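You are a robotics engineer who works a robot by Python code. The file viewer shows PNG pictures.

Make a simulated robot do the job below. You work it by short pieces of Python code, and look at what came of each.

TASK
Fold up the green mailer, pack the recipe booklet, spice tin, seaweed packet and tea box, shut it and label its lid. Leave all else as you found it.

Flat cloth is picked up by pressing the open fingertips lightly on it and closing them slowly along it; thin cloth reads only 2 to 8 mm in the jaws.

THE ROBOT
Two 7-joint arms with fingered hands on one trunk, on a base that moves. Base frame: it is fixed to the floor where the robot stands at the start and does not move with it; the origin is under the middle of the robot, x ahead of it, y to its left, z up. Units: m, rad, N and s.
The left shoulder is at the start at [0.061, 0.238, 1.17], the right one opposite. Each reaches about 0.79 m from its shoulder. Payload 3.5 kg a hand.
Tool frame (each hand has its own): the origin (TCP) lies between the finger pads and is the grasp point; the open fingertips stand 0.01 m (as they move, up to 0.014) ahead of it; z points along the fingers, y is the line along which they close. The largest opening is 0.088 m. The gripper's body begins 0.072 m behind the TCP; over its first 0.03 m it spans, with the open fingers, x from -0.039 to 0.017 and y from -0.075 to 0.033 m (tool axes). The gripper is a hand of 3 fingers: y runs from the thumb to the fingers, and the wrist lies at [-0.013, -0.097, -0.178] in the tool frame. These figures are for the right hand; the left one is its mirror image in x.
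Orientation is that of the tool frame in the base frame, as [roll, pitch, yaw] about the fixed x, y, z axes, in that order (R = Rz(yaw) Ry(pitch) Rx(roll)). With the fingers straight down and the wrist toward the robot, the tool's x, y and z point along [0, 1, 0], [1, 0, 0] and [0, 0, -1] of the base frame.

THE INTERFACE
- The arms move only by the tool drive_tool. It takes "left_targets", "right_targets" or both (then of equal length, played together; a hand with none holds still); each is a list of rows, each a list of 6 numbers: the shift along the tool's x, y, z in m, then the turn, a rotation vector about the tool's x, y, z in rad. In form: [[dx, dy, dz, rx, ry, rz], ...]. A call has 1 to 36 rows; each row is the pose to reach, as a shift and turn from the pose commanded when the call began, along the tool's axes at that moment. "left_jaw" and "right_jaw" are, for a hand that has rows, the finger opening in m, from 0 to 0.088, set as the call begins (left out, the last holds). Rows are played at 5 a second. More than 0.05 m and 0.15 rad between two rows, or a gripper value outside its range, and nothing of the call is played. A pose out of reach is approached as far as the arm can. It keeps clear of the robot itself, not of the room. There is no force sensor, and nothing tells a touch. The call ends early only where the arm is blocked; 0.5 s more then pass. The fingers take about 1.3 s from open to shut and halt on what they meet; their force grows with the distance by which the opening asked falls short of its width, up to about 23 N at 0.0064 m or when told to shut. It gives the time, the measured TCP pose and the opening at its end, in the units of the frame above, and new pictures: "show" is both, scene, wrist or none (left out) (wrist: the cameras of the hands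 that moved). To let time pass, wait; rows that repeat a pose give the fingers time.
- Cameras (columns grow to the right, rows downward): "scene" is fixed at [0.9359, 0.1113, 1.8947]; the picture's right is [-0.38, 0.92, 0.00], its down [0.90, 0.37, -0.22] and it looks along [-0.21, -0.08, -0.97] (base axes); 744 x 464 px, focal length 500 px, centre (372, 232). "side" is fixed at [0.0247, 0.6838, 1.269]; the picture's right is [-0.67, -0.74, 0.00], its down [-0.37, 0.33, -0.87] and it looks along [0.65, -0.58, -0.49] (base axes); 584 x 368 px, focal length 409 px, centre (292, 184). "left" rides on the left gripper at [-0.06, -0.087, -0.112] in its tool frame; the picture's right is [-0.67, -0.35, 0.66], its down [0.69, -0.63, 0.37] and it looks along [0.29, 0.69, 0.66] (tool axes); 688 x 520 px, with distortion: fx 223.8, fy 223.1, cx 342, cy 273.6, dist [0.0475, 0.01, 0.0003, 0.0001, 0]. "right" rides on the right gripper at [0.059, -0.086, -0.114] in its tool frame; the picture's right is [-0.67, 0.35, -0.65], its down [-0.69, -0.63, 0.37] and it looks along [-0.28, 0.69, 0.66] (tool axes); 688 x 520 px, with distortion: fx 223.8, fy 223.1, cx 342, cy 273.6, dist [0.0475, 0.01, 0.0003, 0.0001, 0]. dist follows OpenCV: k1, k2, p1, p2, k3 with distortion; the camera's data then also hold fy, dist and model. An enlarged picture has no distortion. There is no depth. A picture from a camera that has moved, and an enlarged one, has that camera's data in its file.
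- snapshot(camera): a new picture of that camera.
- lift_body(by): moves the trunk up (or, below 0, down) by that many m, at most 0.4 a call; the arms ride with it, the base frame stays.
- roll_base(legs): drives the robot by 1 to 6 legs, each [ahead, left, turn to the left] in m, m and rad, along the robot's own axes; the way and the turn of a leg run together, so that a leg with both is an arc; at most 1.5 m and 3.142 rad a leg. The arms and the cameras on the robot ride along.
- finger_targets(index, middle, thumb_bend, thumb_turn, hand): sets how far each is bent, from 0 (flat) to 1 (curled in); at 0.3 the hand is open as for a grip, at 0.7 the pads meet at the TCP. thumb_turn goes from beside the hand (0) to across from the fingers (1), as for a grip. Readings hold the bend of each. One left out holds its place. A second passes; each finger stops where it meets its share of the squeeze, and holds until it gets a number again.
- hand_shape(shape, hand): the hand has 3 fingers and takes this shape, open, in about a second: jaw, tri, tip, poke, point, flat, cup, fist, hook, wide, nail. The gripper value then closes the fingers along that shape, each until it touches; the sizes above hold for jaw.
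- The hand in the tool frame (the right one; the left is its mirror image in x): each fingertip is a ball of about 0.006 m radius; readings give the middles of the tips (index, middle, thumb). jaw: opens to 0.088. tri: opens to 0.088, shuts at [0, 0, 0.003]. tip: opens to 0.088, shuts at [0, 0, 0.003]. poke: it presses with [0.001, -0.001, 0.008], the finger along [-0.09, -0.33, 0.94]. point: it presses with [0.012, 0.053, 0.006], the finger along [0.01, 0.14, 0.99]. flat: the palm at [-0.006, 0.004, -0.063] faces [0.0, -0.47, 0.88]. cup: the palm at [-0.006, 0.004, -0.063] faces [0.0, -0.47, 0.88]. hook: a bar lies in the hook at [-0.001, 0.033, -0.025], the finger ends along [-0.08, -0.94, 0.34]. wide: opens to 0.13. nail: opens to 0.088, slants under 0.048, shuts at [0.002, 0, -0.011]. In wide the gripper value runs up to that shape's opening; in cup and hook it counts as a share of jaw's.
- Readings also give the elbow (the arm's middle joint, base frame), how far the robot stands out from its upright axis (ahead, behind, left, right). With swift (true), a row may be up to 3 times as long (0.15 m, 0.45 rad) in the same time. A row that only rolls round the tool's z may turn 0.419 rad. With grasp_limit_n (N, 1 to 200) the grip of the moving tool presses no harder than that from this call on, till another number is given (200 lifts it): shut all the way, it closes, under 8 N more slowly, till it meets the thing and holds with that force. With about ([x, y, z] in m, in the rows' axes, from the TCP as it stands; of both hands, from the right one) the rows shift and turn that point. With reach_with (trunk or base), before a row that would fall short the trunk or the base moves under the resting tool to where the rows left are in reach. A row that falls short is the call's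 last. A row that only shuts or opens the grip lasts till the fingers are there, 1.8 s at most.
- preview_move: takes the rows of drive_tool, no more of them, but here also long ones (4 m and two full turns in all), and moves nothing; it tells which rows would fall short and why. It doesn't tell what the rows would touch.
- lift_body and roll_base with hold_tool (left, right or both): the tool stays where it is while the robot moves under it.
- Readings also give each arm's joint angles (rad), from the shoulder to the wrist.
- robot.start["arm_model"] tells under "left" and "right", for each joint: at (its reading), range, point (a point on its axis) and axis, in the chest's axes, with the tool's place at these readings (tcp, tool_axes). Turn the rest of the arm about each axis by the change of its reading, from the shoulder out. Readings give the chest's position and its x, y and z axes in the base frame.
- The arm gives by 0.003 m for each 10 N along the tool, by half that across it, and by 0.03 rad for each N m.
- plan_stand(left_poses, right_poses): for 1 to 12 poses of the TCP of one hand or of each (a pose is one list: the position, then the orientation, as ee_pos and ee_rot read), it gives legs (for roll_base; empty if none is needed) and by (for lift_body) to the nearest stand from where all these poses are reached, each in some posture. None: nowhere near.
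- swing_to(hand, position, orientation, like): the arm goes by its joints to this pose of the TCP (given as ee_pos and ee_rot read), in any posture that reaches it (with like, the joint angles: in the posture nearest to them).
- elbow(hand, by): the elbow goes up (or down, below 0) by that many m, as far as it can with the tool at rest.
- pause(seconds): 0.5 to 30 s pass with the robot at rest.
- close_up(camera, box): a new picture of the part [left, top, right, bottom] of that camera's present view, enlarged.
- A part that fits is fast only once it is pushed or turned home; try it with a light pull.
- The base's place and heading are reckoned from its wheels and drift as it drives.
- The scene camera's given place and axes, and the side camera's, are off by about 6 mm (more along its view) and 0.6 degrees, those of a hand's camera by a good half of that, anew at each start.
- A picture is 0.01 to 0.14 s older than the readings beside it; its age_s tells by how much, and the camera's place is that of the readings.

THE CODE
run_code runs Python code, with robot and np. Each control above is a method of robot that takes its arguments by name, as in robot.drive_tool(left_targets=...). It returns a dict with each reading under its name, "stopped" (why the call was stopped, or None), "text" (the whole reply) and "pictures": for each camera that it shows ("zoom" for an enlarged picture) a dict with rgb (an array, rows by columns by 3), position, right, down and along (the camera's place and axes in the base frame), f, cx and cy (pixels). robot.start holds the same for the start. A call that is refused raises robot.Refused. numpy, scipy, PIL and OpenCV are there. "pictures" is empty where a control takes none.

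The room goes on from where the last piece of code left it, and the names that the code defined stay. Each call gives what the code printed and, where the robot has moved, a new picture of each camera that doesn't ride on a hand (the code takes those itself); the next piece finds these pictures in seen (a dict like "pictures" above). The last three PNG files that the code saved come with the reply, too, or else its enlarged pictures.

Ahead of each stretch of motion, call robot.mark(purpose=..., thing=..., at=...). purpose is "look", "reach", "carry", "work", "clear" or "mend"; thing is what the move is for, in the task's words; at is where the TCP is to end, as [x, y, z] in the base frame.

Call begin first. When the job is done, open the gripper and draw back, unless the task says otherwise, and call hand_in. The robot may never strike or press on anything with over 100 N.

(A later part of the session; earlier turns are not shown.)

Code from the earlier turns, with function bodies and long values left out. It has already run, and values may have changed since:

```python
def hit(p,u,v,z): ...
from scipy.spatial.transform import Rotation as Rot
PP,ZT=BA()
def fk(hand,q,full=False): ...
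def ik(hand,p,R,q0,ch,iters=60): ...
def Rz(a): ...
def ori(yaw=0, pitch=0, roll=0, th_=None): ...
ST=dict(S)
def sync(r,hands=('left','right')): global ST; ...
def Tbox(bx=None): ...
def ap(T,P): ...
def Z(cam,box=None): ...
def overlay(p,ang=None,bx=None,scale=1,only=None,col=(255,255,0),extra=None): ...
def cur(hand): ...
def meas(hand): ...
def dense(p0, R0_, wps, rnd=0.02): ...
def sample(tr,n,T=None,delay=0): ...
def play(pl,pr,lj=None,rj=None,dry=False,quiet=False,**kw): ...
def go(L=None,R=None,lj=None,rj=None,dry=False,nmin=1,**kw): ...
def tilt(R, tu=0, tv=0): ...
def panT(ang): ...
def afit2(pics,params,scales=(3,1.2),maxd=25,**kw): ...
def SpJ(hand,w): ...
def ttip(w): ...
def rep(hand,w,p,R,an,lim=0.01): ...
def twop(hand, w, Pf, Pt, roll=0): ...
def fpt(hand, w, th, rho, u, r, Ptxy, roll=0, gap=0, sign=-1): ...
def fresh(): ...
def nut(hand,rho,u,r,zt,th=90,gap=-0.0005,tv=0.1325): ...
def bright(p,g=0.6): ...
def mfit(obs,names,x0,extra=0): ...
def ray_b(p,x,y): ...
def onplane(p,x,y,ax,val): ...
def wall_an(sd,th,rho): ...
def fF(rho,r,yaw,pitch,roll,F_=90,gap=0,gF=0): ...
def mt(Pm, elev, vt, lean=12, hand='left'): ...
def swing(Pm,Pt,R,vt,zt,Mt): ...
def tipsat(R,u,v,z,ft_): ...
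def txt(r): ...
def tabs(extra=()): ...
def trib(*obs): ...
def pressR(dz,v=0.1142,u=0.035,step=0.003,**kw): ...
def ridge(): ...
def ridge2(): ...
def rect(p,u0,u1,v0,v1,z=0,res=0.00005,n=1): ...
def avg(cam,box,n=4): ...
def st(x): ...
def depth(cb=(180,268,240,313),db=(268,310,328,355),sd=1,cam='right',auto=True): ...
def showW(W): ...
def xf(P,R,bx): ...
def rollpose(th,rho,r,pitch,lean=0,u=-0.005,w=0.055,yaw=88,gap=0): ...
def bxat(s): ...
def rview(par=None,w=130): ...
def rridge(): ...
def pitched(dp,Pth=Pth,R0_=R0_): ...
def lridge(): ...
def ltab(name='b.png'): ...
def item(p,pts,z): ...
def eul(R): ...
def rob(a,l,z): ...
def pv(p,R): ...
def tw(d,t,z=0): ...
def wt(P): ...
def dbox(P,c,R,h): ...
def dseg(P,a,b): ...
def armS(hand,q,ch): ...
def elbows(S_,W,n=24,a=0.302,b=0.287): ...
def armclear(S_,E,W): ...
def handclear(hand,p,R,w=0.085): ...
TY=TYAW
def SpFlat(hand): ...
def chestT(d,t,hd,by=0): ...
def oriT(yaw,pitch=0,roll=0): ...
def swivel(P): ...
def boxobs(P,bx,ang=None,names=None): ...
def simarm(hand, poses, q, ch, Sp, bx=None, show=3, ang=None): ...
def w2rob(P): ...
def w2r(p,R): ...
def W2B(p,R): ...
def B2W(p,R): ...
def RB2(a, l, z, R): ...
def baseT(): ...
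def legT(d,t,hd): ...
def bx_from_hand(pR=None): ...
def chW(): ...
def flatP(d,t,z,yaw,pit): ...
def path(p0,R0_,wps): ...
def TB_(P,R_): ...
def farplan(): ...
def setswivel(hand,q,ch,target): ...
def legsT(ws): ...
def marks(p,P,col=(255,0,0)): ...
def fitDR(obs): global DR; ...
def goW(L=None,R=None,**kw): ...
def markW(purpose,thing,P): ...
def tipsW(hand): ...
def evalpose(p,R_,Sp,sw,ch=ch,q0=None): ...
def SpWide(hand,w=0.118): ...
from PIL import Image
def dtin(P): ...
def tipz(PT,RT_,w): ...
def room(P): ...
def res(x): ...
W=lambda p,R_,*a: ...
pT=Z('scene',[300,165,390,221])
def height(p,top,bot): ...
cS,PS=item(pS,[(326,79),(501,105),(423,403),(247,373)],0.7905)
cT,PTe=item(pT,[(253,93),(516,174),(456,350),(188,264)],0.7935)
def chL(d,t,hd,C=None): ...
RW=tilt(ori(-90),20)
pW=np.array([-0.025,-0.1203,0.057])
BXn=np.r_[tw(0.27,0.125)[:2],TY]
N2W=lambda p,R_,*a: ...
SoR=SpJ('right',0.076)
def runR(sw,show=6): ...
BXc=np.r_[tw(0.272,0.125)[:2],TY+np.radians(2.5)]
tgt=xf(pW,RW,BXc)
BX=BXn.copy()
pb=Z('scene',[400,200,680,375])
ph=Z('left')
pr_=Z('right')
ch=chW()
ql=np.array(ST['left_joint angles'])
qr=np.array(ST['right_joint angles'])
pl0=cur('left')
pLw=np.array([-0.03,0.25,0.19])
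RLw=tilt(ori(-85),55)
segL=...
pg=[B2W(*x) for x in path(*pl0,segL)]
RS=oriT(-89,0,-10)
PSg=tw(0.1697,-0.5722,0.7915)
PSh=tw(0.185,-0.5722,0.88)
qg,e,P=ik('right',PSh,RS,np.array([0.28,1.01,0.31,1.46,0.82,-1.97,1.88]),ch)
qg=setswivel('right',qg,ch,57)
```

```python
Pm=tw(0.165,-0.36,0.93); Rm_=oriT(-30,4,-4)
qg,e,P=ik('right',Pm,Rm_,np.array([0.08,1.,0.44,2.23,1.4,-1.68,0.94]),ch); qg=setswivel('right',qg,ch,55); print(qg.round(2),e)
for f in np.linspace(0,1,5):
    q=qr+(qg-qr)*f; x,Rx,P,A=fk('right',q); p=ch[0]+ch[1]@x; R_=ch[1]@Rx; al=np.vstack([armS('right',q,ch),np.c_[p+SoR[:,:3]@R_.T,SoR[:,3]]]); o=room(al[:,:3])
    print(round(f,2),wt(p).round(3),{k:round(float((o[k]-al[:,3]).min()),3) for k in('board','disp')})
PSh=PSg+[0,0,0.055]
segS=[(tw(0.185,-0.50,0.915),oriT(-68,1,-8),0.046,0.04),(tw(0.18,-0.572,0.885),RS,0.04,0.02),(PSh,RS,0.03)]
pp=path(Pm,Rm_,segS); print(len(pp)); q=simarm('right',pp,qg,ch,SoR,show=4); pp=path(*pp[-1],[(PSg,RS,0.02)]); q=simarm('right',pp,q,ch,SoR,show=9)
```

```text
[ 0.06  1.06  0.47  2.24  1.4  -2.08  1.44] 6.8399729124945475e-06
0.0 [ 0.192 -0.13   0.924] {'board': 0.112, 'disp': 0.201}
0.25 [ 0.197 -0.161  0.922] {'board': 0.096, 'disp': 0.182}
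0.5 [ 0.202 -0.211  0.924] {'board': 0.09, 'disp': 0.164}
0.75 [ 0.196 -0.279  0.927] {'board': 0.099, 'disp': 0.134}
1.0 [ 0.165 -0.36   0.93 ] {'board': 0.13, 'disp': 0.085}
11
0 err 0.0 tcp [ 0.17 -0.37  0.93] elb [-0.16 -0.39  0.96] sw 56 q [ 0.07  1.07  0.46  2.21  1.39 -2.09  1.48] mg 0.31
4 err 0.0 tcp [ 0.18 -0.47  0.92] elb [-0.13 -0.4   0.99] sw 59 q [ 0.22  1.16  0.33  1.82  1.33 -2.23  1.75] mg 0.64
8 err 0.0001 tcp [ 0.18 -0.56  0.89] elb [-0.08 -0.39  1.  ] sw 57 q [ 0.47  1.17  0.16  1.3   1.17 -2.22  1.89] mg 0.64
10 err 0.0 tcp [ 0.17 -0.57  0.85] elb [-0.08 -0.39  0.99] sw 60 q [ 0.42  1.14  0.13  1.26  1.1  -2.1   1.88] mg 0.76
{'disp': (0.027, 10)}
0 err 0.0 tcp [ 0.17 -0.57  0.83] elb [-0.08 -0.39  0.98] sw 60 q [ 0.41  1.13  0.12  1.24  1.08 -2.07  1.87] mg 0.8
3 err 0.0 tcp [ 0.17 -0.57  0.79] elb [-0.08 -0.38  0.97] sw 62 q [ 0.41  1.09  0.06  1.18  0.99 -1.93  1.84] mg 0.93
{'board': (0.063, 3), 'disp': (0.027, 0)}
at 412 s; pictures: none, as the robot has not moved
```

```python
markW('reach','seaweed packet',PSg)
p_,R_=w2r(Pm,Rm_)
r=robot.swing_to(hand='right',position=p_.tolist(),orientation=Rot.from_matrix(R_).as_euler('xyz').tolist(),like=qg.tolist()); sync(r,('right',)); print(r['stopped'],np.round(ST['right_joint angles'],2))
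if r['stopped'] is None and abs(ST['right_joint angles'][1]-qg[1])<0.3:
    markW('reach','seaweed packet',PSg)
    tl=dense(*cur('left'),segL); tr=dense(*cur('right'),[(*W2B(w[0],w[1]),*w[2:]) for w in segS]); n=14
    r=play(sample(tl,n,T=12,delay=2),sample(tr,n,T=13),lj=0.035,rj=0.078,grasp_limit_n=15)
    ph=Z('right'); Image.fromarray(marks(ph,np.vstack([PS,PS-[0,0,0.01]]))).resize((1376,1040),Image.LANCZOS).save('/tmp/h.png')
```

```text
None [ 0.02  1.11  0.48  2.25  1.42 -2.03  1.46]
14 rows; clock 418.0
left tcp [-0.0324  0.2511  0.1895] err mm [-2.4  1.1 -0.5] rad [-0.004  0.002 -0.001] open 0.0357 bend [0.54, 0.55, 0.52, 1.0] 
    tips [[-0.0311, 0.2282, 0.1851], [-0.0236, 0.2297, 0.1966], [-0.0319, 0.2763, 0.1864]] 
    q [0.215, 0.988, 0.223, 2.337, 1.59, -1.148, -0.82] elb [-0.388  0.49   0.151]
right tcp [-0.1198 -0.7005  0.063 ] err mm [-2.5  1.7 -0.6] rad [-0.001 -0.001 -0.007] open 0.0763 bend [0.35, 0.35, 0.35, 0.98] 
    tips [[-0.1155, -0.7453, 0.0594], [-0.13, -0.7457, 0.0615], [-0.1201, -0.6549, 0.061]] 
    q [0.387, 1.192, 0.093, 1.288, 1.173, -2.103, 1.934] elb [-0.376 -0.519  0.214]
at 418 s; pictures: scene, side, h.png
```

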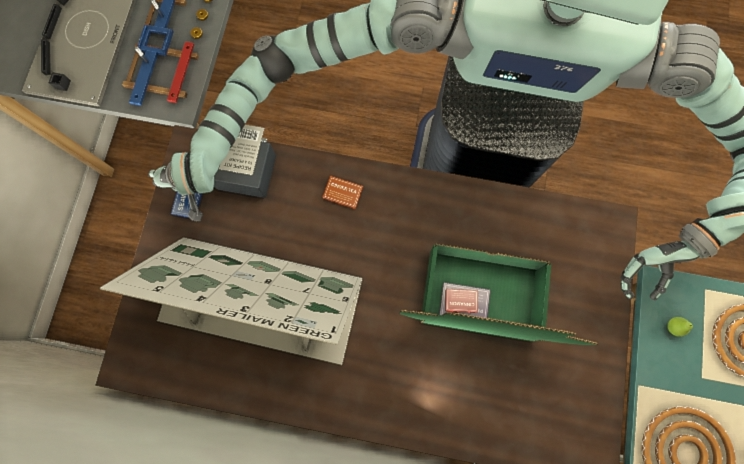

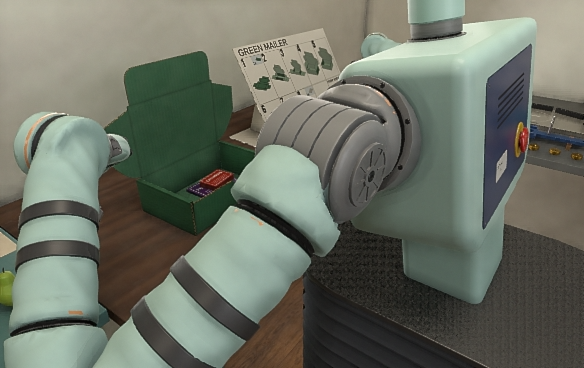

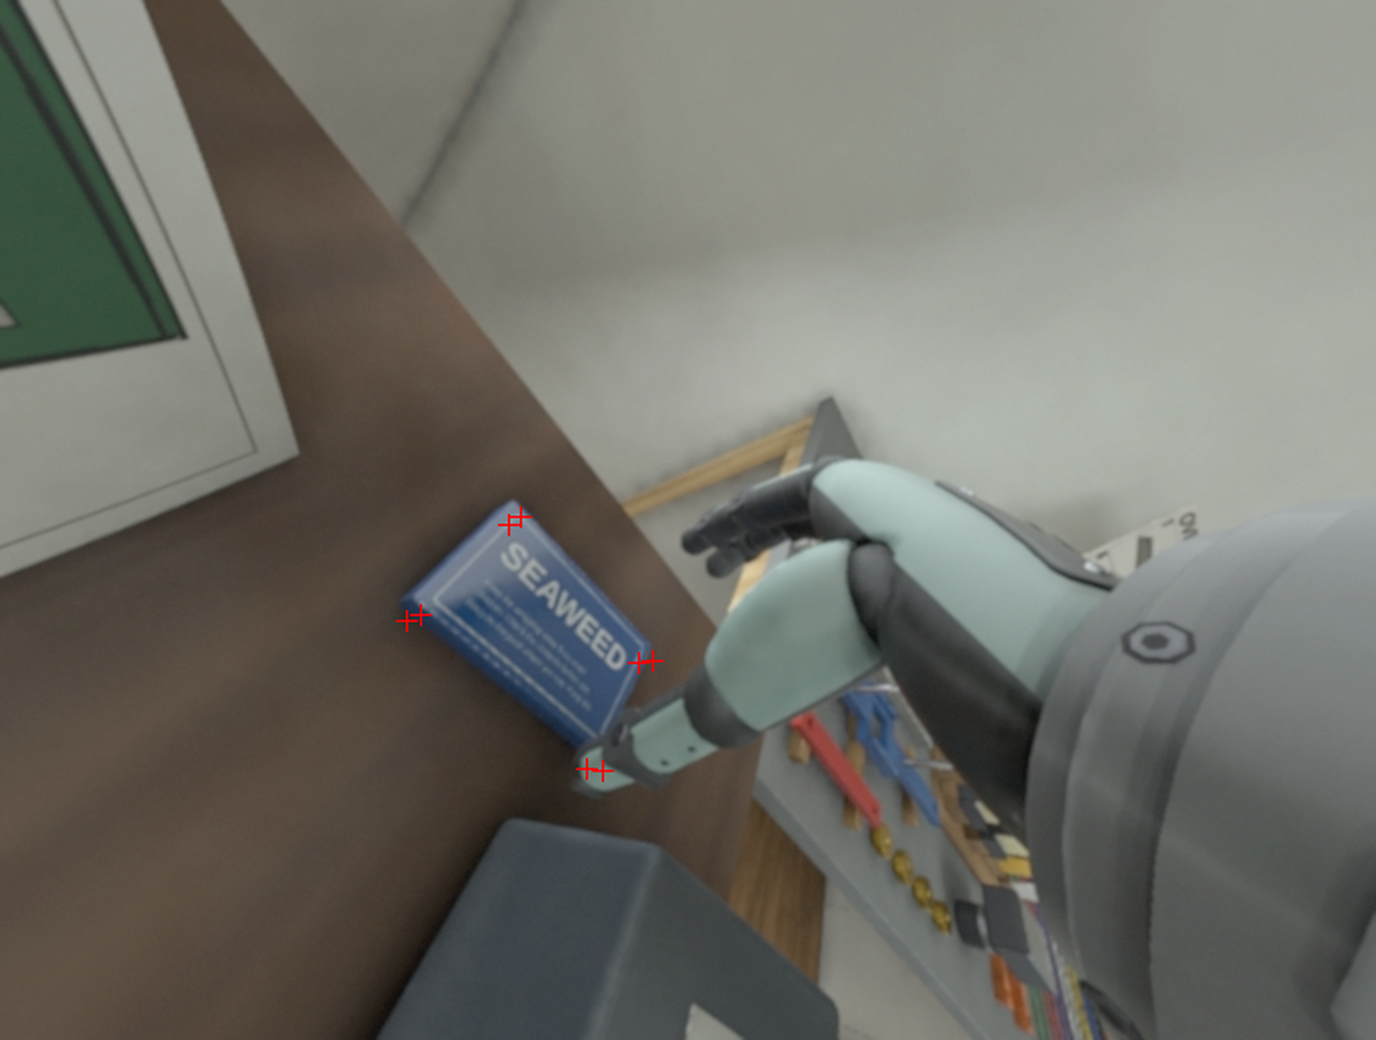

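```python
A=np.array([hit(ph,x/2-0.25,y/2-0.25,0.7908) for x,y in[(651,647),(410,598),(513,500)]]); print(wt(A).round(4)); print(wt(PS[[0,2,3]]).round(4)); print((wt(A)-wt(PS[[0,2,3]])).round(4))
print(wt(hit(ph,512/2,819/2,0.7805)).round(4), wt(hit(ph,299/2,454/2,0.783)).round(4))
```

```text
[[ 0.1292 -0.6043  0.7908]
 [ 0.2229 -0.5461  0.7908]
 [ 0.225  -0.601   0.7908]]
[[ 0.1235 -0.6003  0.7905]
 [ 0.2165 -0.5442  0.7905]
 [ 0.2173 -0.5984  0.7905]]
[[ 0.0057 -0.004   0.0003]
 [ 0.0064 -0.0019  0.0003]
 [ 0.0077 -0.0026  0.0003]]
[ 0.1411 -0.5173  0.7805] [ 0.2737 -0.5601  0.783 ]
at 418 s; pictures: none, as the robot has not moved
```

```python
RS=oriT(-89,2,-10); PSg=tw(0.1697+0.0075,-0.5722-0.0035,0.7908)
markW('reach','seaweed packet',PSg)
r=goW(R=[(PSg+[0,0,0.015],RS,0.025),(PSg,RS,0.008)],quiet=True); print(tipsW('right'))
if tipsW('right')[:,2].max()<0.7912:
    r=play(None,[cur('right')],rj=0.0,grasp_limit_n=15); print(tipsW('right'))
ph=Z('right',[160,150,480,440])
```

```text
[[ 0.18   -0.6181  0.7904]
 [ 0.1656 -0.6188  0.7925]
 [ 0.1736 -0.5279  0.7887]]
at 419 s; pictures: scene, side, 973_zoom.png
```

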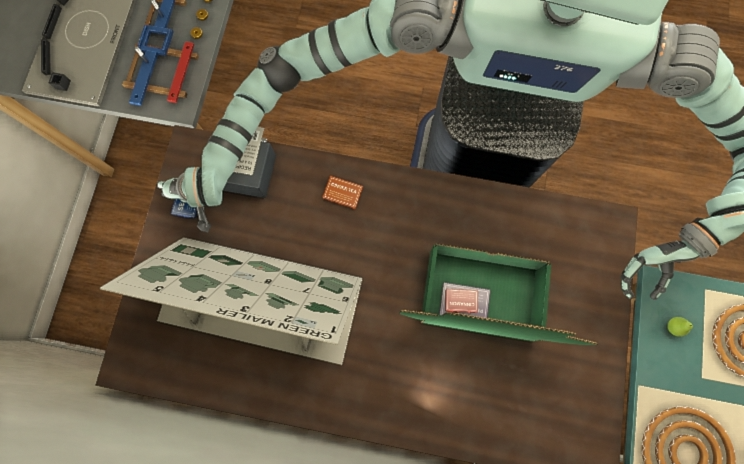

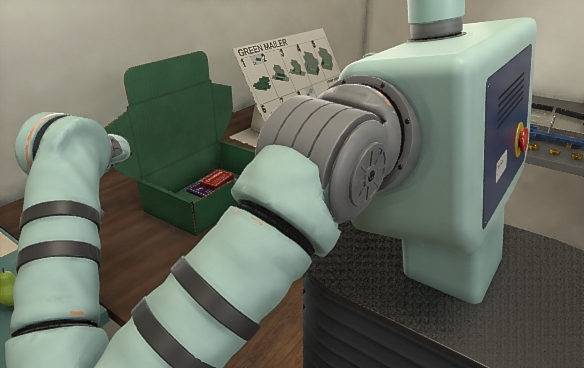

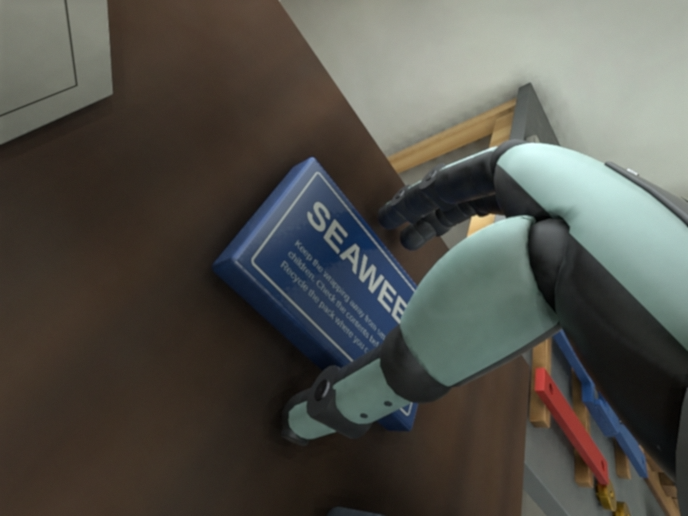

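```python
RS=oriT(-89,0,-10); PSg=PSg+[0,0,-0.0022]
markW('reach','seaweed packet',PSg)
r=play(None,[W2B(PSg,RS)],quiet=True); print(tipsW('right'))
if tipsW('right')[:,2].max()<0.7905:
    r=play(None,[cur('right')],rj=0.0,grasp_limit_n=15); print(tipsW('right'))
ph=Z('right',[160,150,480,440])
```

```text
[[ 0.1808 -0.6195  0.787 ]
 [ 0.1664 -0.6202  0.7891]
 [ 0.1745 -0.5292  0.7883]]
1 rows; clock 421.6
left tcp [-0.0329  0.2513  0.1899] err mm [-2.9  1.3 -0.1] rad [-0.002  0.     0.   ] open 0.0357 bend [0.54, 0.55, 0.52, 1.0] 
    tips [[-0.0315, 0.2284, 0.1855], [-0.024, 0.2299, 0.197], [-0.0324, 0.2765, 0.1869]] 
    q [0.215, 0.988, 0.223, 2.34, 1.587, -1.148, -0.815] elb [-0.388  0.49   0.151]
right tcp [-0.1113 -0.7039  0.0073] err mm [-1.3  1.9  1.6] rad [-0.008 -0.005 -0.008] open 0.0493 bend [0.48, 0.47, 0.48, 1.0] 
    tips [[-0.1075, -0.7355, 0.0041], [-0.1211, -0.7355, 0.006], [-0.1115, -0.672, 0.0048]] 
    q [0.422, 1.122, -0.003, 1.162, 1.021, -1.904, 1.869] elb [-0.363 -0.505  0.192]
[[ 0.1803 -0.6053  0.787 ]
 [ 0.1667 -0.6056  0.7889]
 [ 0.1749 -0.5418  0.7876]]
at 422 s; pictures: scene, side, 977_zoom.png
```

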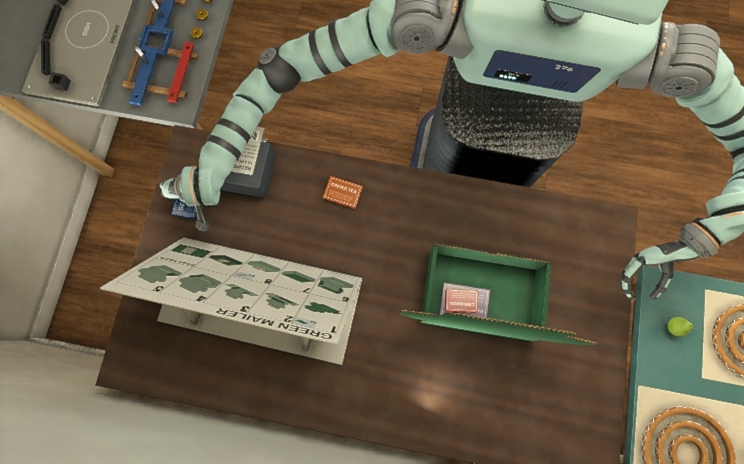

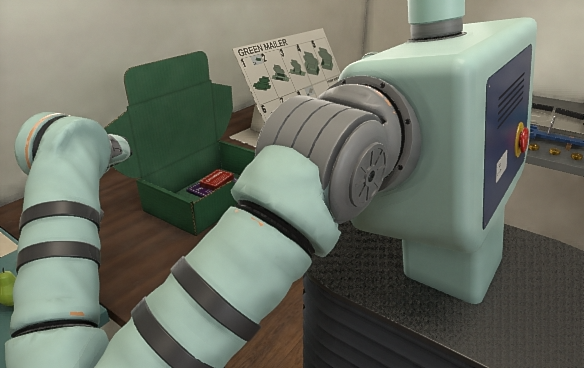

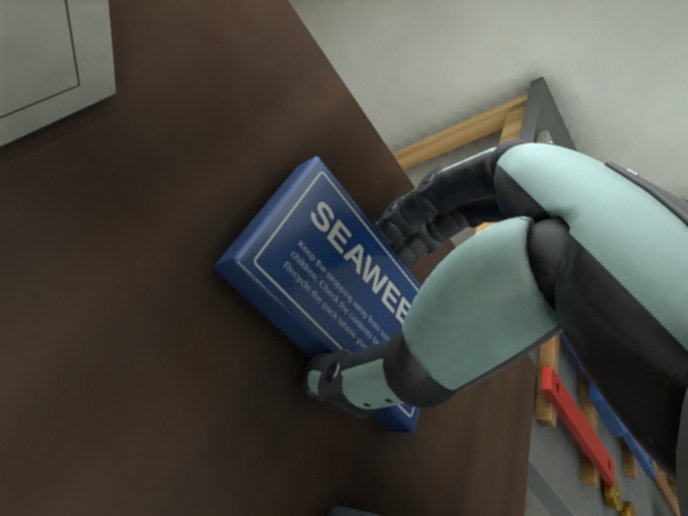

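```python
pm,Rm=B2W(*meas('right')); seaH=(np.array([tw(0.1763+a*0.047,-0.5737+b*0.027,z) for a in(-1,0,1) for b in(-1,1) for z in(0.7805,0.791)])-pm)@Rm
Sg=np.vstack([SpJ('right',0.054),np.c_[seaH,np.full(len(seaH),0.001)]])
RPl=ori(91,0,-10); pPl=np.array([0.008,0.058,0.0103])
segC=[(PSg+[0,0,0.03],RS,0.015,0.01),(tw(0.195,-0.565,0.885),oriT(-82,0,-10),0.04,0.03),(tw(0.215,-0.42,0.92),oriT(-45,0,-8),0.046,0.08),(tw(0.23,-0.22,0.92),oriT(0,0,-8),0.046,0.08),(tw(0.235,0.0,0.915),oriT(55,0,-8),0.046,0.08),W(pPl+[-0.012,-0.01,0.11],RPl,0.046,0.03),W(pPl+[-0.002,0,0.06],RPl,0.025)]
pp=path(*B2W(*cur('right')),segC); print(len(pp)); q=simarm('right',pp,np.array(ST['right_joint angles']),chW(),Sg,bx=BX,show=4)
pp=path(*pp[-1],[W(pPl,RPl,0.02)]); q=simarm('right',pp,q,chW(),Sg,bx=BX,show=4)
```

```text
29
0 err 0.0 tcp [ 0.18 -0.58  0.8 ] elb [-0.08 -0.38  0.98] sw 65 q [ 0.45  1.13 -0.    1.14  1.03 -1.91  1.84] mg 0.95
4 err 0.0001 tcp [ 0.2  -0.54  0.89] elb [-0.09 -0.39  1.01] sw 63 q [ 0.43  1.22  0.1   1.4   1.23 -2.11  1.77] mg 0.75
8 err 0.0 tcp [ 0.21 -0.42  0.92] elb [-0.11 -0.4   1.  ] sw 64 q [ 0.3   1.22  0.18  1.87  1.37 -2.08  1.6 ] mg 0.64
12 err 0.0 tcp [ 0.23 -0.28  0.92] elb [-0.09 -0.39  0.98] sw 62 q [ 0.39  1.15  0.06  2.15  1.44 -2.01  1.38] mg 0.36
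16 err 0.0 tcp [ 0.23 -0.15  0.92] elb [-0.04 -0.35  0.96] sw 57 q [ 0.6   1.   -0.15  2.25  1.49 -1.95  1.08] mg 0.27
20 err 0.0 tcp [ 0.24 -0.02  0.92] elb [ 0.03 -0.29  0.94] sw 50 q [ 0.81  0.77 -0.35  2.17  1.56 -1.89  0.72] mg 0.35
24 err 0.0 tcp [0.26 0.12 0.91] elb [ 0.09 -0.18  0.94] sw 43 q [ 1.04  0.43 -0.52  1.81  1.59 -1.82  0.22] mg 0.7
28 err 0.0 tcp [0.28 0.19 0.85] elb [ 0.09 -0.11  0.93] sw 37 q [ 1.08  0.21 -0.57  1.46  1.5  -1.68 -0.19] mg 0.61
{'board': (0.054, 0), 'foot': (0.056, 0), 'disp': (0.029, 4), 'F': (0.036, 27), 'B': (0.024, 28), 'lid': (0.024, 28), 'tuck': (0.031, 28), 'fL': (0.036, 28), 'fR': (0.059, 21), 'oL': (0.02, 28), 'oR': (0.044, 22), 'iL': (0.013, 28), 'iR': (0.045, 22)}
0 err 0.0 tcp [0.28 0.19 0.84] elb [ 0.08 -0.11  0.92] sw 36 q [ 1.06  0.2  -0.57  1.45  1.48 -1.65 -0.22] mg 0.6
3 err 0.0 tcp [0.28 0.19 0.79] elb [ 0.07 -0.11  0.9 ] sw 34 q [ 0.99  0.17 -0.58  1.37  1.4  -1.55 -0.35] mg 0.57
{'F': (0.026, 3), 'B': (0.022, 3), 'lid': (0.028, 0), 'tuck': (0.031, 0), 'fL': (0.04, 0), 'fR': (0.057, 3), 'oL': (0.016, 3), 'oR': (0.039, 3), 'iL': (0.009, 1), 'iR': (0.041, 3)}
at 422 s; pictures: none, as the robot has not moved
```

```python
markW('carry','seaweed packet',B2W(pPl,RPl)[0])
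r=goW(R=segC)
ph=Z('right'); Image.fromarray(overlay(ph,scale=2,only=['F','B','iL','iR','lid'])).save('/tmp/h.png'); pb=Z('scene',[400,220,620,357])
```

```text
29 rows; clock 428.6
left tcp [-0.0332  0.2519  0.189 ] err mm [-3.2  1.9 -1. ] rad [-0.003  0.001  0.001] open 0.0357 bend [0.54, 0.55, 0.52, 1.0] 
    tips [[-0.0319, 0.229, 0.1846], [-0.0244, 0.2305, 0.1961], [-0.0328, 0.2771, 0.186]] 
    q [0.213, 0.988, 0.223, 2.344, 1.583, -1.148, -0.812] elb [-0.388  0.49   0.151]
right tcp [0.0085 0.0577 0.0677] err mm [ 2.5 -0.3 -2.6] rad [-0.002  0.003 -0.003] open 0.0471 bend [0.49, 0.48, 0.49, 1.0] 
    tips [[0.0051, 0.0861, 0.0639], [0.0174, 0.088, 0.0663], [0.0097, 0.0257, 0.0641]] 
    q [1.091, 0.227, -0.588, 1.464, 1.508, -1.66, -0.183] elb [-0.192 -0.244  0.152]
at 429 s; pictures: scene, side, h.png
```

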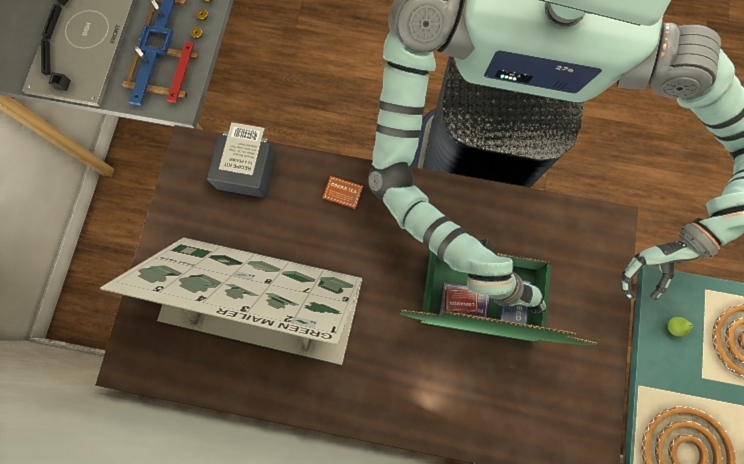

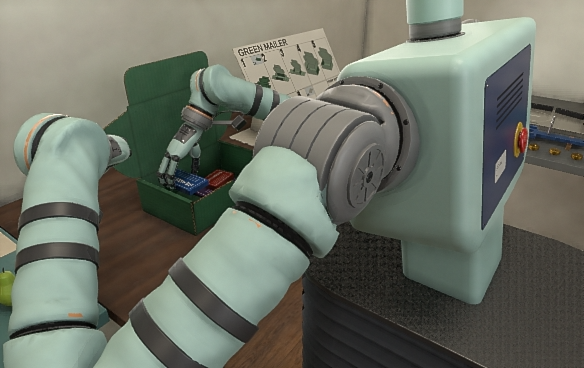

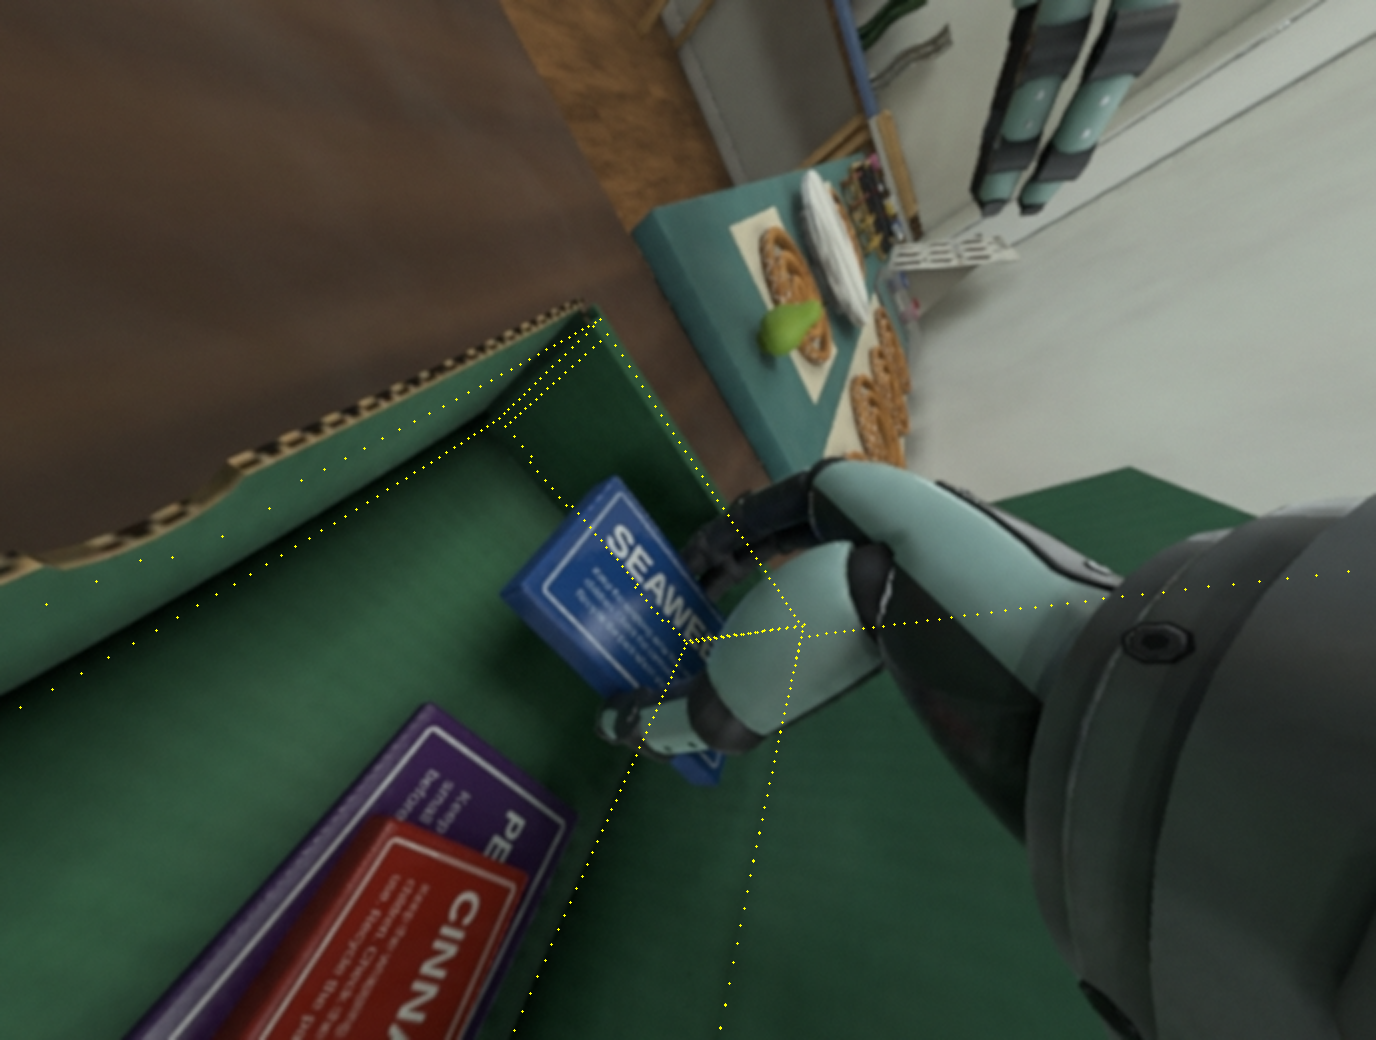

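```python
Ti=np.linalg.inv(Tbox())
for x,y,z in[(431,702,0.0075),(577,810,0.0075),(487,425,0),(598,312,0.0743)]: print(ap(Ti,hit(ph,x/2-0.25,y/2-0.25,ZT+z)).round(4))
```

```text
[-0.0181  0.0135  0.0075]
[0.054  0.0157 0.0075]
[-0.0784  0.1115  0.    ]
[-0.084   0.1205  0.0743]
at 429 s; pictures: none, as the robot has not moved
```

```python
pPl=np.array([0.007,0.0595,0.0115])
RTe=oriT(82.5,0,0); PTg=tw(0.0933+0.003,-0.2195-0.001,0.7908)
up=(pPl+[-0.008,-0.004,0.085],RPl,0.04)
segT=[W(np.array([-0.04,-0.06,0.125]),ori(85,0,-5),0.046,0.06),(PTg+[0.01,0.02,0.10],RTe,0.046,0.04),(PTg+[0,0,0.05],RTe,0.03)]
pp=path(*B2W(*up[:2]),segT); print(len(pp)); q=simarm('right',pp,q,chW(),SpJ('right',0.088),bx=BX,show=4)
pp=path(*pp[-1],[(PTg,RTe,0.02)]); q=simarm('right',pp,q,chW(),SpJ('right',0.088),bx=BX,show=4)
markW('carry','seaweed packet',B2W(pPl,RPl)[0])
r=go(R=[(pPl+[0,0,0.012],RPl,0.025),(pPl,RPl,0.007)])
```

```text
13
0 err 0.0 tcp [0.27 0.17 0.88] elb [ 0.09 -0.13  0.93] sw 38 q [ 1.09  0.27 -0.54  1.58  1.59 -1.78 -0.06] mg 0.67
4 err 0.0 tcp [0.21 0.02 0.9 ] elb [ 0.04 -0.26  0.93] sw 47 q [ 0.86  0.68 -0.37  2.    1.94 -1.9   0.13] mg 0.52
8 err 0.0 tcp [ 0.14 -0.14  0.89] elb [-0.09 -0.37  0.95] sw 56 q [ 0.38  1.01  0.05  2.15  2.26 -1.91 -0.1 ] mg 0.36
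12 err 0.0 tcp [ 0.1  -0.22  0.84] elb [-0.17 -0.37  0.93] sw 57 q [ 0.04  0.96  0.3   2.07  2.31 -2.   -0.38] mg 0.44
{'F': (0.037, 5), 'lid': (0.054, 0), 'tuck': (0.043, 0), 'oL': (0.034, 0), 'oR': (0.037, 6), 'iL': (0.029, 0), 'iR': (0.039, 5)}
0 err 0.0 tcp [ 0.1  -0.22  0.83] elb [-0.18 -0.36  0.92] sw 56 q [ 0.04  0.92  0.28  2.06  2.27 -2.   -0.4 ] mg 0.46
2 err 0.0 tcp [ 0.1  -0.22  0.79] elb [-0.18 -0.34  0.9 ] sw 53 q [ 0.03  0.83  0.25  2.01  2.18 -2.01 -0.48] mg 0.5
{}
5 rows; clock 429.9
left tcp [-0.0337  0.2519  0.1892] err mm [-3.7  1.9 -0.8] rad [-0.003  0.     0.001] open 0.0357 bend [0.54, 0.55, 0.52, 1.0] 
    tips [[-0.0323, 0.229, 0.1848], [-0.0248, 0.2305, 0.1963], [-0.0332, 0.2771, 0.1862]] 
    q [0.213, 0.988, 0.222, 2.342, 1.583, -1.148, -0.812] elb [-0.388  0.49   0.151]
right tcp [0.0105 0.0582 0.0104] err mm [ 3.5 -1.3 -1.1] rad [-0.001 -0.002 -0.006] open 0.0472 bend [0.49, 0.48, 0.49, 1.0] 
    tips [[0.0072, 0.0867, 0.0066], [0.0194, 0.0885, 0.009], [0.0122, 0.0269, 0.0074]] 
    q [1.03, 0.227, -0.665, 1.384, 1.428, -1.478, -0.328] elb [-0.2   -0.249  0.132]
at 430 s; pictures: scene, side
```

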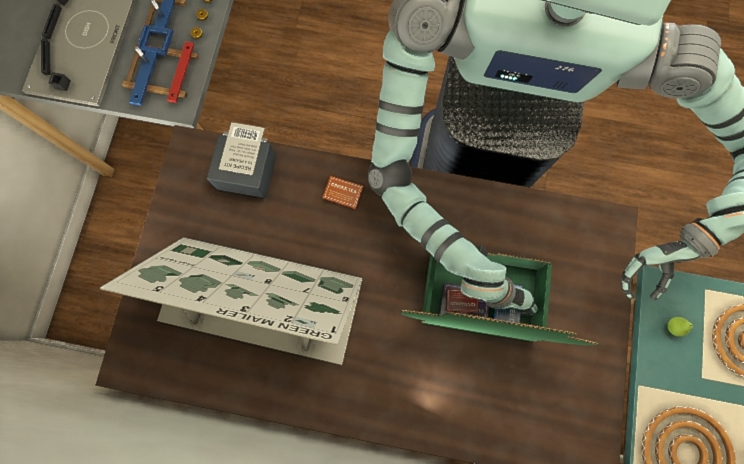

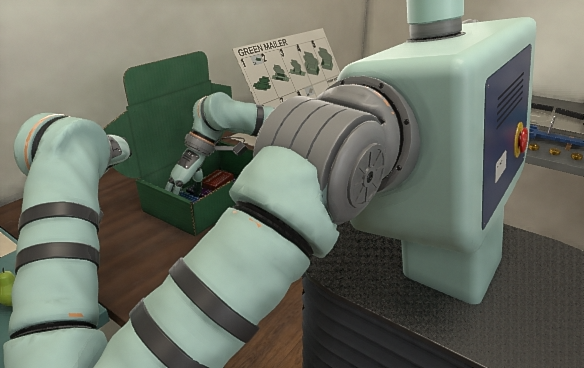

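```python
markW('clear','seaweed packet',B2W(*up[:2])[0])
c0=cur('right'); r=play(None,[c0,c0]+path(*c0,[up]),rj=0.06,quiet=True)
markW('reach','tea box',PTg)
r=goW(R=segT,rj=0.088)
ph=Z('right',[130,170,430,430]); Image.fromarray(marks(ph,np.vstack([PTe,PTe-[0,0,0.013]]))).resize((1376,1040),Image.LANCZOS).save('/tmp/h.png'); pb=Z('scene',[400,220,620,357]); Image.fromarray(pb['rgb']).save('/tmp/b.png')
```

```text
13 rows; clock 436.1
left tcp [-0.0347  0.2508  0.1882] err mm [-4.7  0.8 -1.8] rad [-0.001  0.001  0.002] open 0.0357 bend [0.54, 0.55, 0.52, 1.0] 
    tips [[-0.0333, 0.2279, 0.1838], [-0.0259, 0.2294, 0.1953], [-0.0343, 0.276, 0.1852]] 
    q [0.216, 0.988, 0.222, 2.339, 1.585, -1.148, -0.813] elb [-0.385  0.492  0.152]
right tcp [-0.1842 -0.3495  0.0559] err mm [-0.9 -0.5 -2. ] rad [-0.001 -0.002 -0.005] open 0.0814 bend [0.31, 0.3, 0.34, 0.97] 
    tips [[-0.1822, -0.3008, 0.0533], [-0.1679, -0.3018, 0.0531], [-0.1923, -0.3993, 0.055]] 
    q [-0.005, 1.072, 0.253, 2.091, 2.281, -1.813, -0.466] elb [-0.459 -0.51   0.175]
at 438 s; pictures: scene, side, h.png, b.png
```

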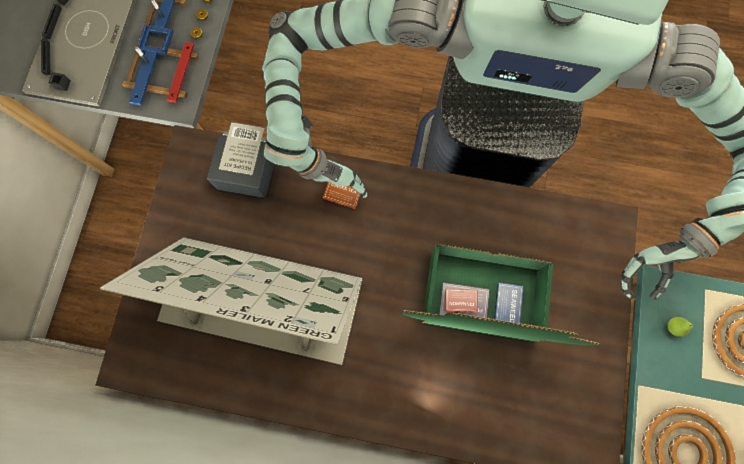

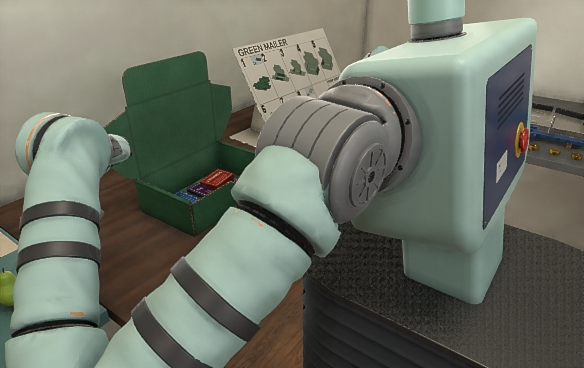

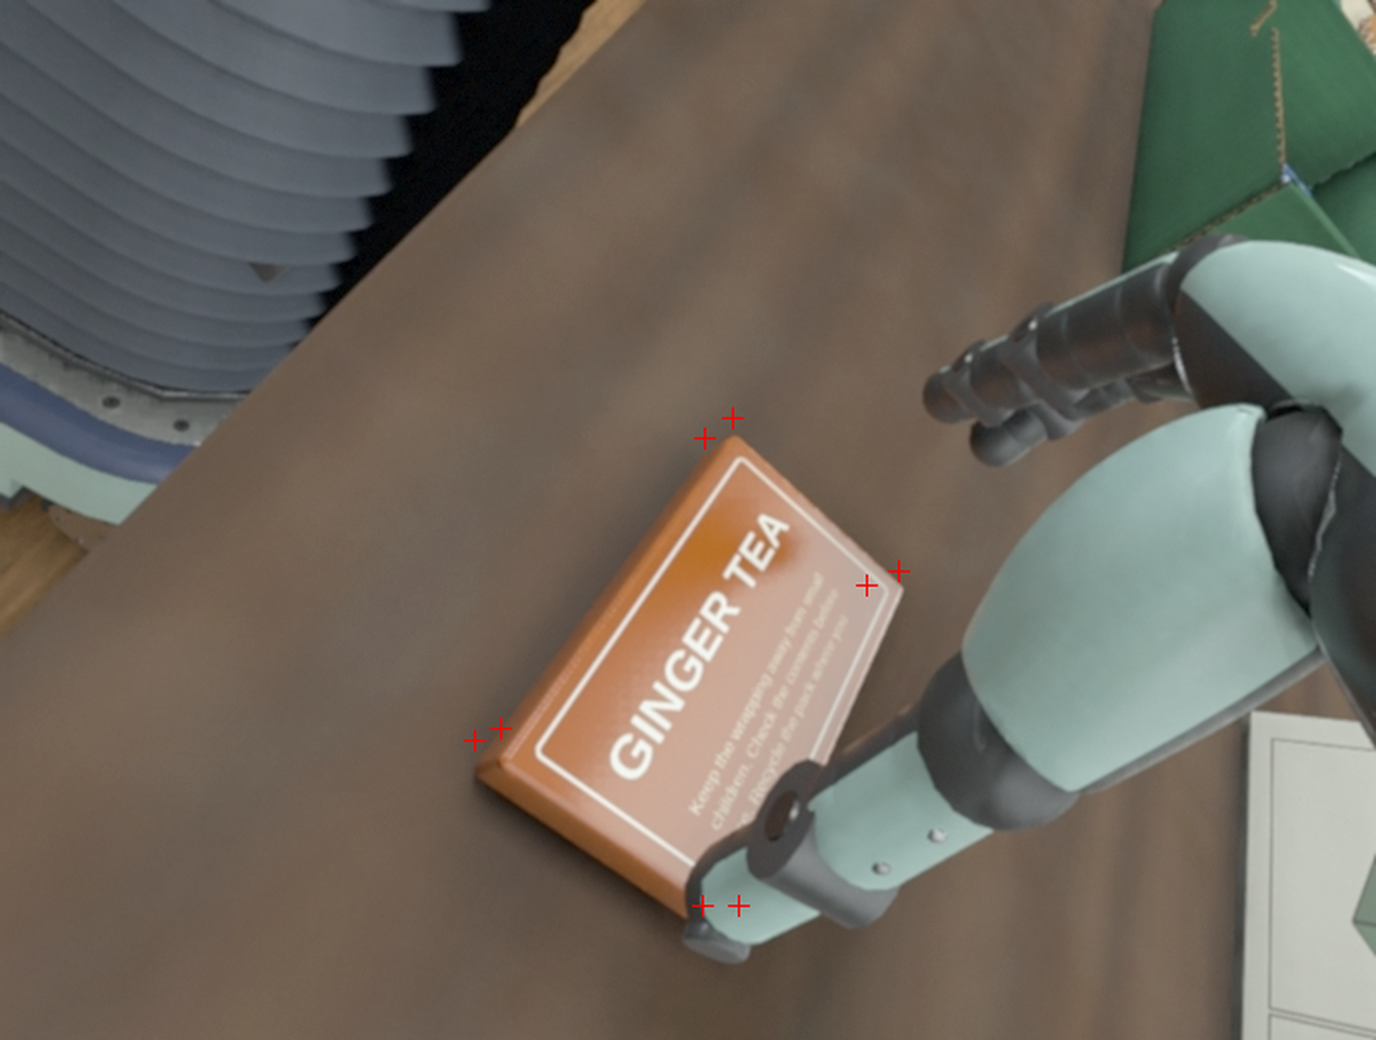

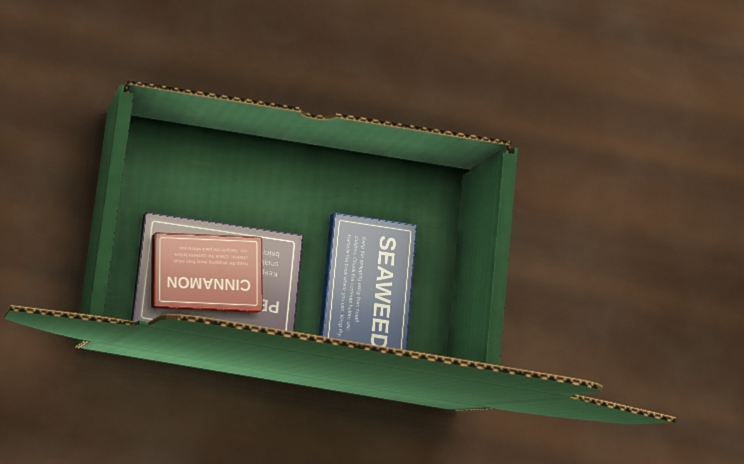

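```python
A=np.array([hit(ph,x/2-0.25,y/2-0.25,0.7942) for x,y in[(500,763),(735,435),(904,589)]]); print(wt(A).round(4)); print((wt(A)-wt(PTe[[0,1,2]])).round(4), np.linalg.norm(A[0]-A[1]),np.linalg.norm(A[2]-A[1]))
Wl=np.array([hit(ph,x/2-0.25,y/2-0.25,0.7942) for x,y in[(535,751),(741,457),(887,586)]]); Ws=np.array([hit(pT,x,y,0.7942) for x,y in[(259,108),(502,182),(448,337)]]); print((wt(Wl)-wt(Ws)).round(4))
cTe=(A[0]+A[2])/2; e=wt(A[1])-wt(A[0]); print(wt(cTe),np.degrees(np.arctan2(e[1],e[0])))
print(tipsW('right'), ST['chest position'])
afit2([pb],['BX','F','lid'],scales=(4,1.2)); print(wt(np.r_[BX[:2],0]),np.degrees(BX[2]-TY))
```

```text
[[ 0.0646 -0.2603  0.7942]
 [ 0.0737 -0.1817  0.7942]
 [ 0.1276 -0.1886  0.7942]]
[[ 0.0028 -0.0054  0.0007]
 [ 0.0021 -0.0046  0.0007]
 [ 0.0024 -0.0049  0.0007]] 0.07908475542203311 0.05440917111460309
[[ 0.0025 -0.0042  0.    ]
 [ 0.0023 -0.005   0.    ]
 [ 0.0008 -0.0041  0.    ]]
[ 0.0961 -0.2244  0.7942] 83.40173018579704
[[ 0.0963 -0.1723  0.8362]
 [ 0.1106 -0.1729  0.836 ]
 [ 0.0883 -0.271   0.8378]] [0.2634, 0.1871, 1.1038]
BX [0.7375 0.294  0.2324] {'F': 87.4, 'lid': 0.2} unfit []
[0.2708 0.1348 0.    ] 1.352770280968902
at 438 s; pictures: none, as the robot has not moved
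```

```python
RTe=oriT(83.2,0,0); PTg=tw(0.096,-0.2236,0.7912)
markW('reach','tea box',PTg)
r=goW(R=[(PTg+[0,0,0.022],RTe,0.018),(PTg,RTe,0.01)],quiet=True); tp=tipsW('right'); print(tp)
if tp[:,2].max()<0.7915:
    r=play(None,[cur('right')],rj=0.0,grasp_limit_n=15); print(tipsW('right'))
ph=Z('right',[160,150,480,440])
```

```text
[[ 0.0975 -0.1747  0.7872]
 [ 0.1118 -0.1752  0.787 ]
 [ 0.0902 -0.2734  0.7888]]
1 rows; clock 441.3
left tcp [-0.0331  0.2486  0.1882] err mm [-4.7  0.9 -1.8] rad [-0.001  0.001  0.002] open 0.0357 bend [0.54, 0.55, 0.52, 1.0] 
    tips [[-0.0317, 0.2256, 0.1838], [-0.0243, 0.2272, 0.1953], [-0.0326, 0.2738, 0.1852]] 
    q [0.216, 0.99, 0.222, 2.339, 1.587, -1.15, -0.812] elb [-0.383  0.49   0.152]
right tcp [-0.1825 -0.354   0.0096] err mm [0.8 0.1 1.3] rad [ 0.001 -0.002 -0.011] open 0.0772 bend [0.33, 0.35, 0.36, 0.98] 
    tips [[-0.1801, -0.3082, 0.0062], [-0.1661, -0.3111, 0.0064], [-0.1899, -0.3994, 0.008]] 
    q [-0.005, 0.955, 0.194, 2.019, 2.171, -1.831, -0.562] elb [-0.467 -0.493  0.146]
[[ 0.0981 -0.1776  0.7891]
 [ 0.1121 -0.1802  0.7893]
 [ 0.0905 -0.269   0.7908]]
at 441 s; pictures: scene, side, 992_zoom.png
```

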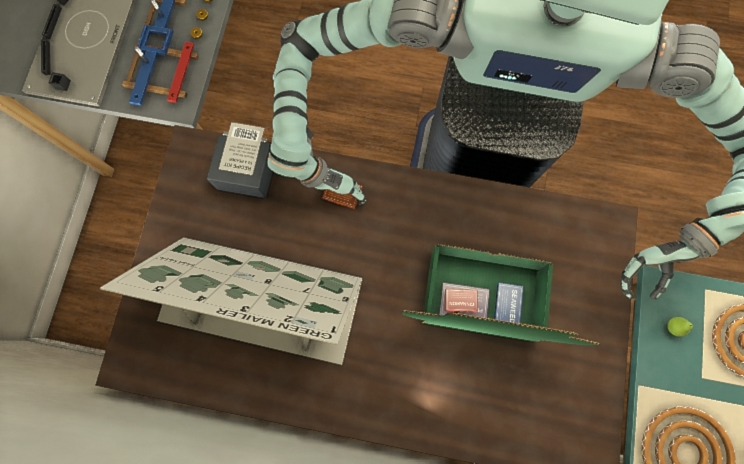

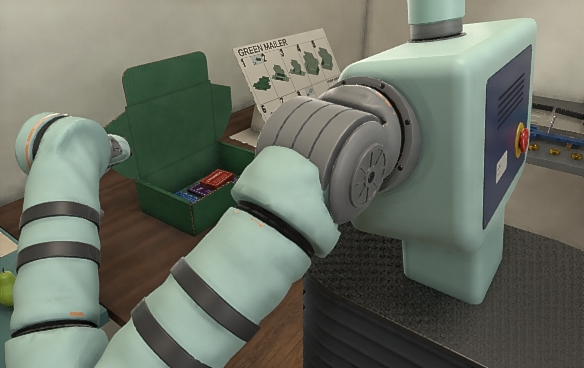

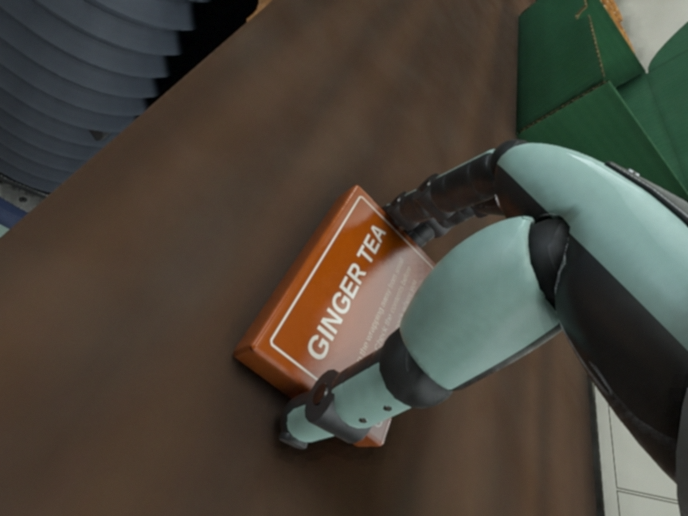

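```python
Ti=np.linalg.inv(Tbox())
print([ap(Ti,hit(pb,x,y,ZT+0.0105)).round(4) for x,y in[(331,212),(417,224)]])
pm,Rm=B2W(*meas('right')); Rte=Rz(np.radians(83.4)+TY); teaH=(np.array([np.r_[cTe[:2],0]+Rte@np.array([a*0.0395,b*0.027,0])+[0,0,z] for a in(-1,1) for b in(-1,1) for z in(0.7805,0.794)])-pm)@Rm
Sg=np.vstack([SpJ('right',0.088),np.c_[teaH,np.full(len(teaH),0.001)]])
RPl=ori(0,0,0); pPl=np.array([0.0,0.058,0.0232])
segC=[(PTg+[0,0,0.03],RTe,0.015,0.01),(tw(0.15,-0.14,0.895),oriT(70,0,0),0.046,0.05),W(np.array([-0.035,-0.05,0.125]),ori(35),0.046,0.05),W(pPl+[-0.008,-0.005,0.09],ori(3),0.046,0.03),W(pPl+[0,0,0.015],RPl,0.025),W(pPl,RPl,0.007)]
pp=path(*B2W(*cur('right')),segC); print(len(pp)); q=simarm('right',pp,np.array(ST['right_joint angles']),chW(),Sg,bx=BX,show=4); qTe=q
```

```text
[array([-0.0335,  0.028 ,  0.0105]), array([-0.0349,  0.0844,  0.0105])]
20
0 err 0.0 tcp [ 0.1  -0.22  0.8 ] elb [-0.18 -0.37  0.93] sw 63 q [ 0.01  0.99  0.2   2.02  2.21 -1.84 -0.54] mg 0.49
4 err 0.0001 tcp [ 0.14 -0.15  0.88] elb [-0.11 -0.38  0.96] sw 62 q [ 0.3   1.1   0.04  2.17  2.11 -1.68 -0.06] mg 0.34
8 err 0.0001 tcp [0.21 0.01 0.9 ] elb [ 0.04 -0.3   0.97] sw 59 q [ 0.9   0.85 -0.55  2.19  1.54 -1.7   0.88] mg 0.32
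12 err 0.0001 tcp [0.25 0.15 0.9 ] elb [ 0.11 -0.16  0.98] sw 60 q [ 1.24  0.44 -0.88  1.89  1.28 -2.05  1.73] mg 0.63
16 err 0.0 tcp [0.27 0.19 0.83] elb [ 0.11 -0.1   0.96] sw 60 q [ 1.25  0.24 -1.03  1.6   1.08 -2.02  1.98] mg 0.64
19 err 0.0001 tcp [0.27 0.19 0.81] elb [ 0.1  -0.1   0.95] sw 60 q [ 1.22  0.23 -1.07  1.55  1.01 -1.93  1.96] mg 0.63
{'F': (0.021, 15), 'B': (0.019, 19), 'lid': (0.022, 16), 'fL': (0.051, 15), 'oL': (0.035, 17), 'oR': (0.033, 7), 'iL': (0.029, 19), 'iR': (0.032, 7)}
at 441 s; pictures: none, as the robot has not moved
```

```python
markW('carry','tea box',B2W(pPl,RPl)[0])
r=goW(R=segC)
ph=Z('right',[130,130,480,440]); pb=Z('scene',[400,220,620,357])
```

```text
20 rows; clock 445.8
left tcp [-0.0333  0.2505  0.1886] err mm [-4.9  2.8 -1.4] rad [-0.003  0.     0.002] open 0.0357 bend [0.54, 0.55, 0.52, 1.0] 
    tips [[-0.0319, 0.2275, 0.1842], [-0.0245, 0.2291, 0.1957], [-0.0328, 0.2757, 0.1856]] 
    q [0.215, 0.984, 0.218, 2.34, 1.581, -1.148, -0.815] elb [-0.384  0.487  0.155]
right tcp [0.0042 0.0576 0.0229] err mm [ 4.2 -0.4 -0.3] rad [-0.002 -0.006 -0.001] open 0.076 bend [0.35, 0.36, 0.39, 0.98] 
    tips [[0.048, 0.0617, 0.0193], [0.0491, 0.0479, 0.0199], [-0.0382, 0.0573, 0.0192]] 
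    q [1.178, 0.206, -1.026, 1.553, 0.962, -1.958, 1.922] elb [-0.178 -0.227  0.164]
at 446 s; pictures: scene, side, 995_zoom.png, 996_zoom.png
```

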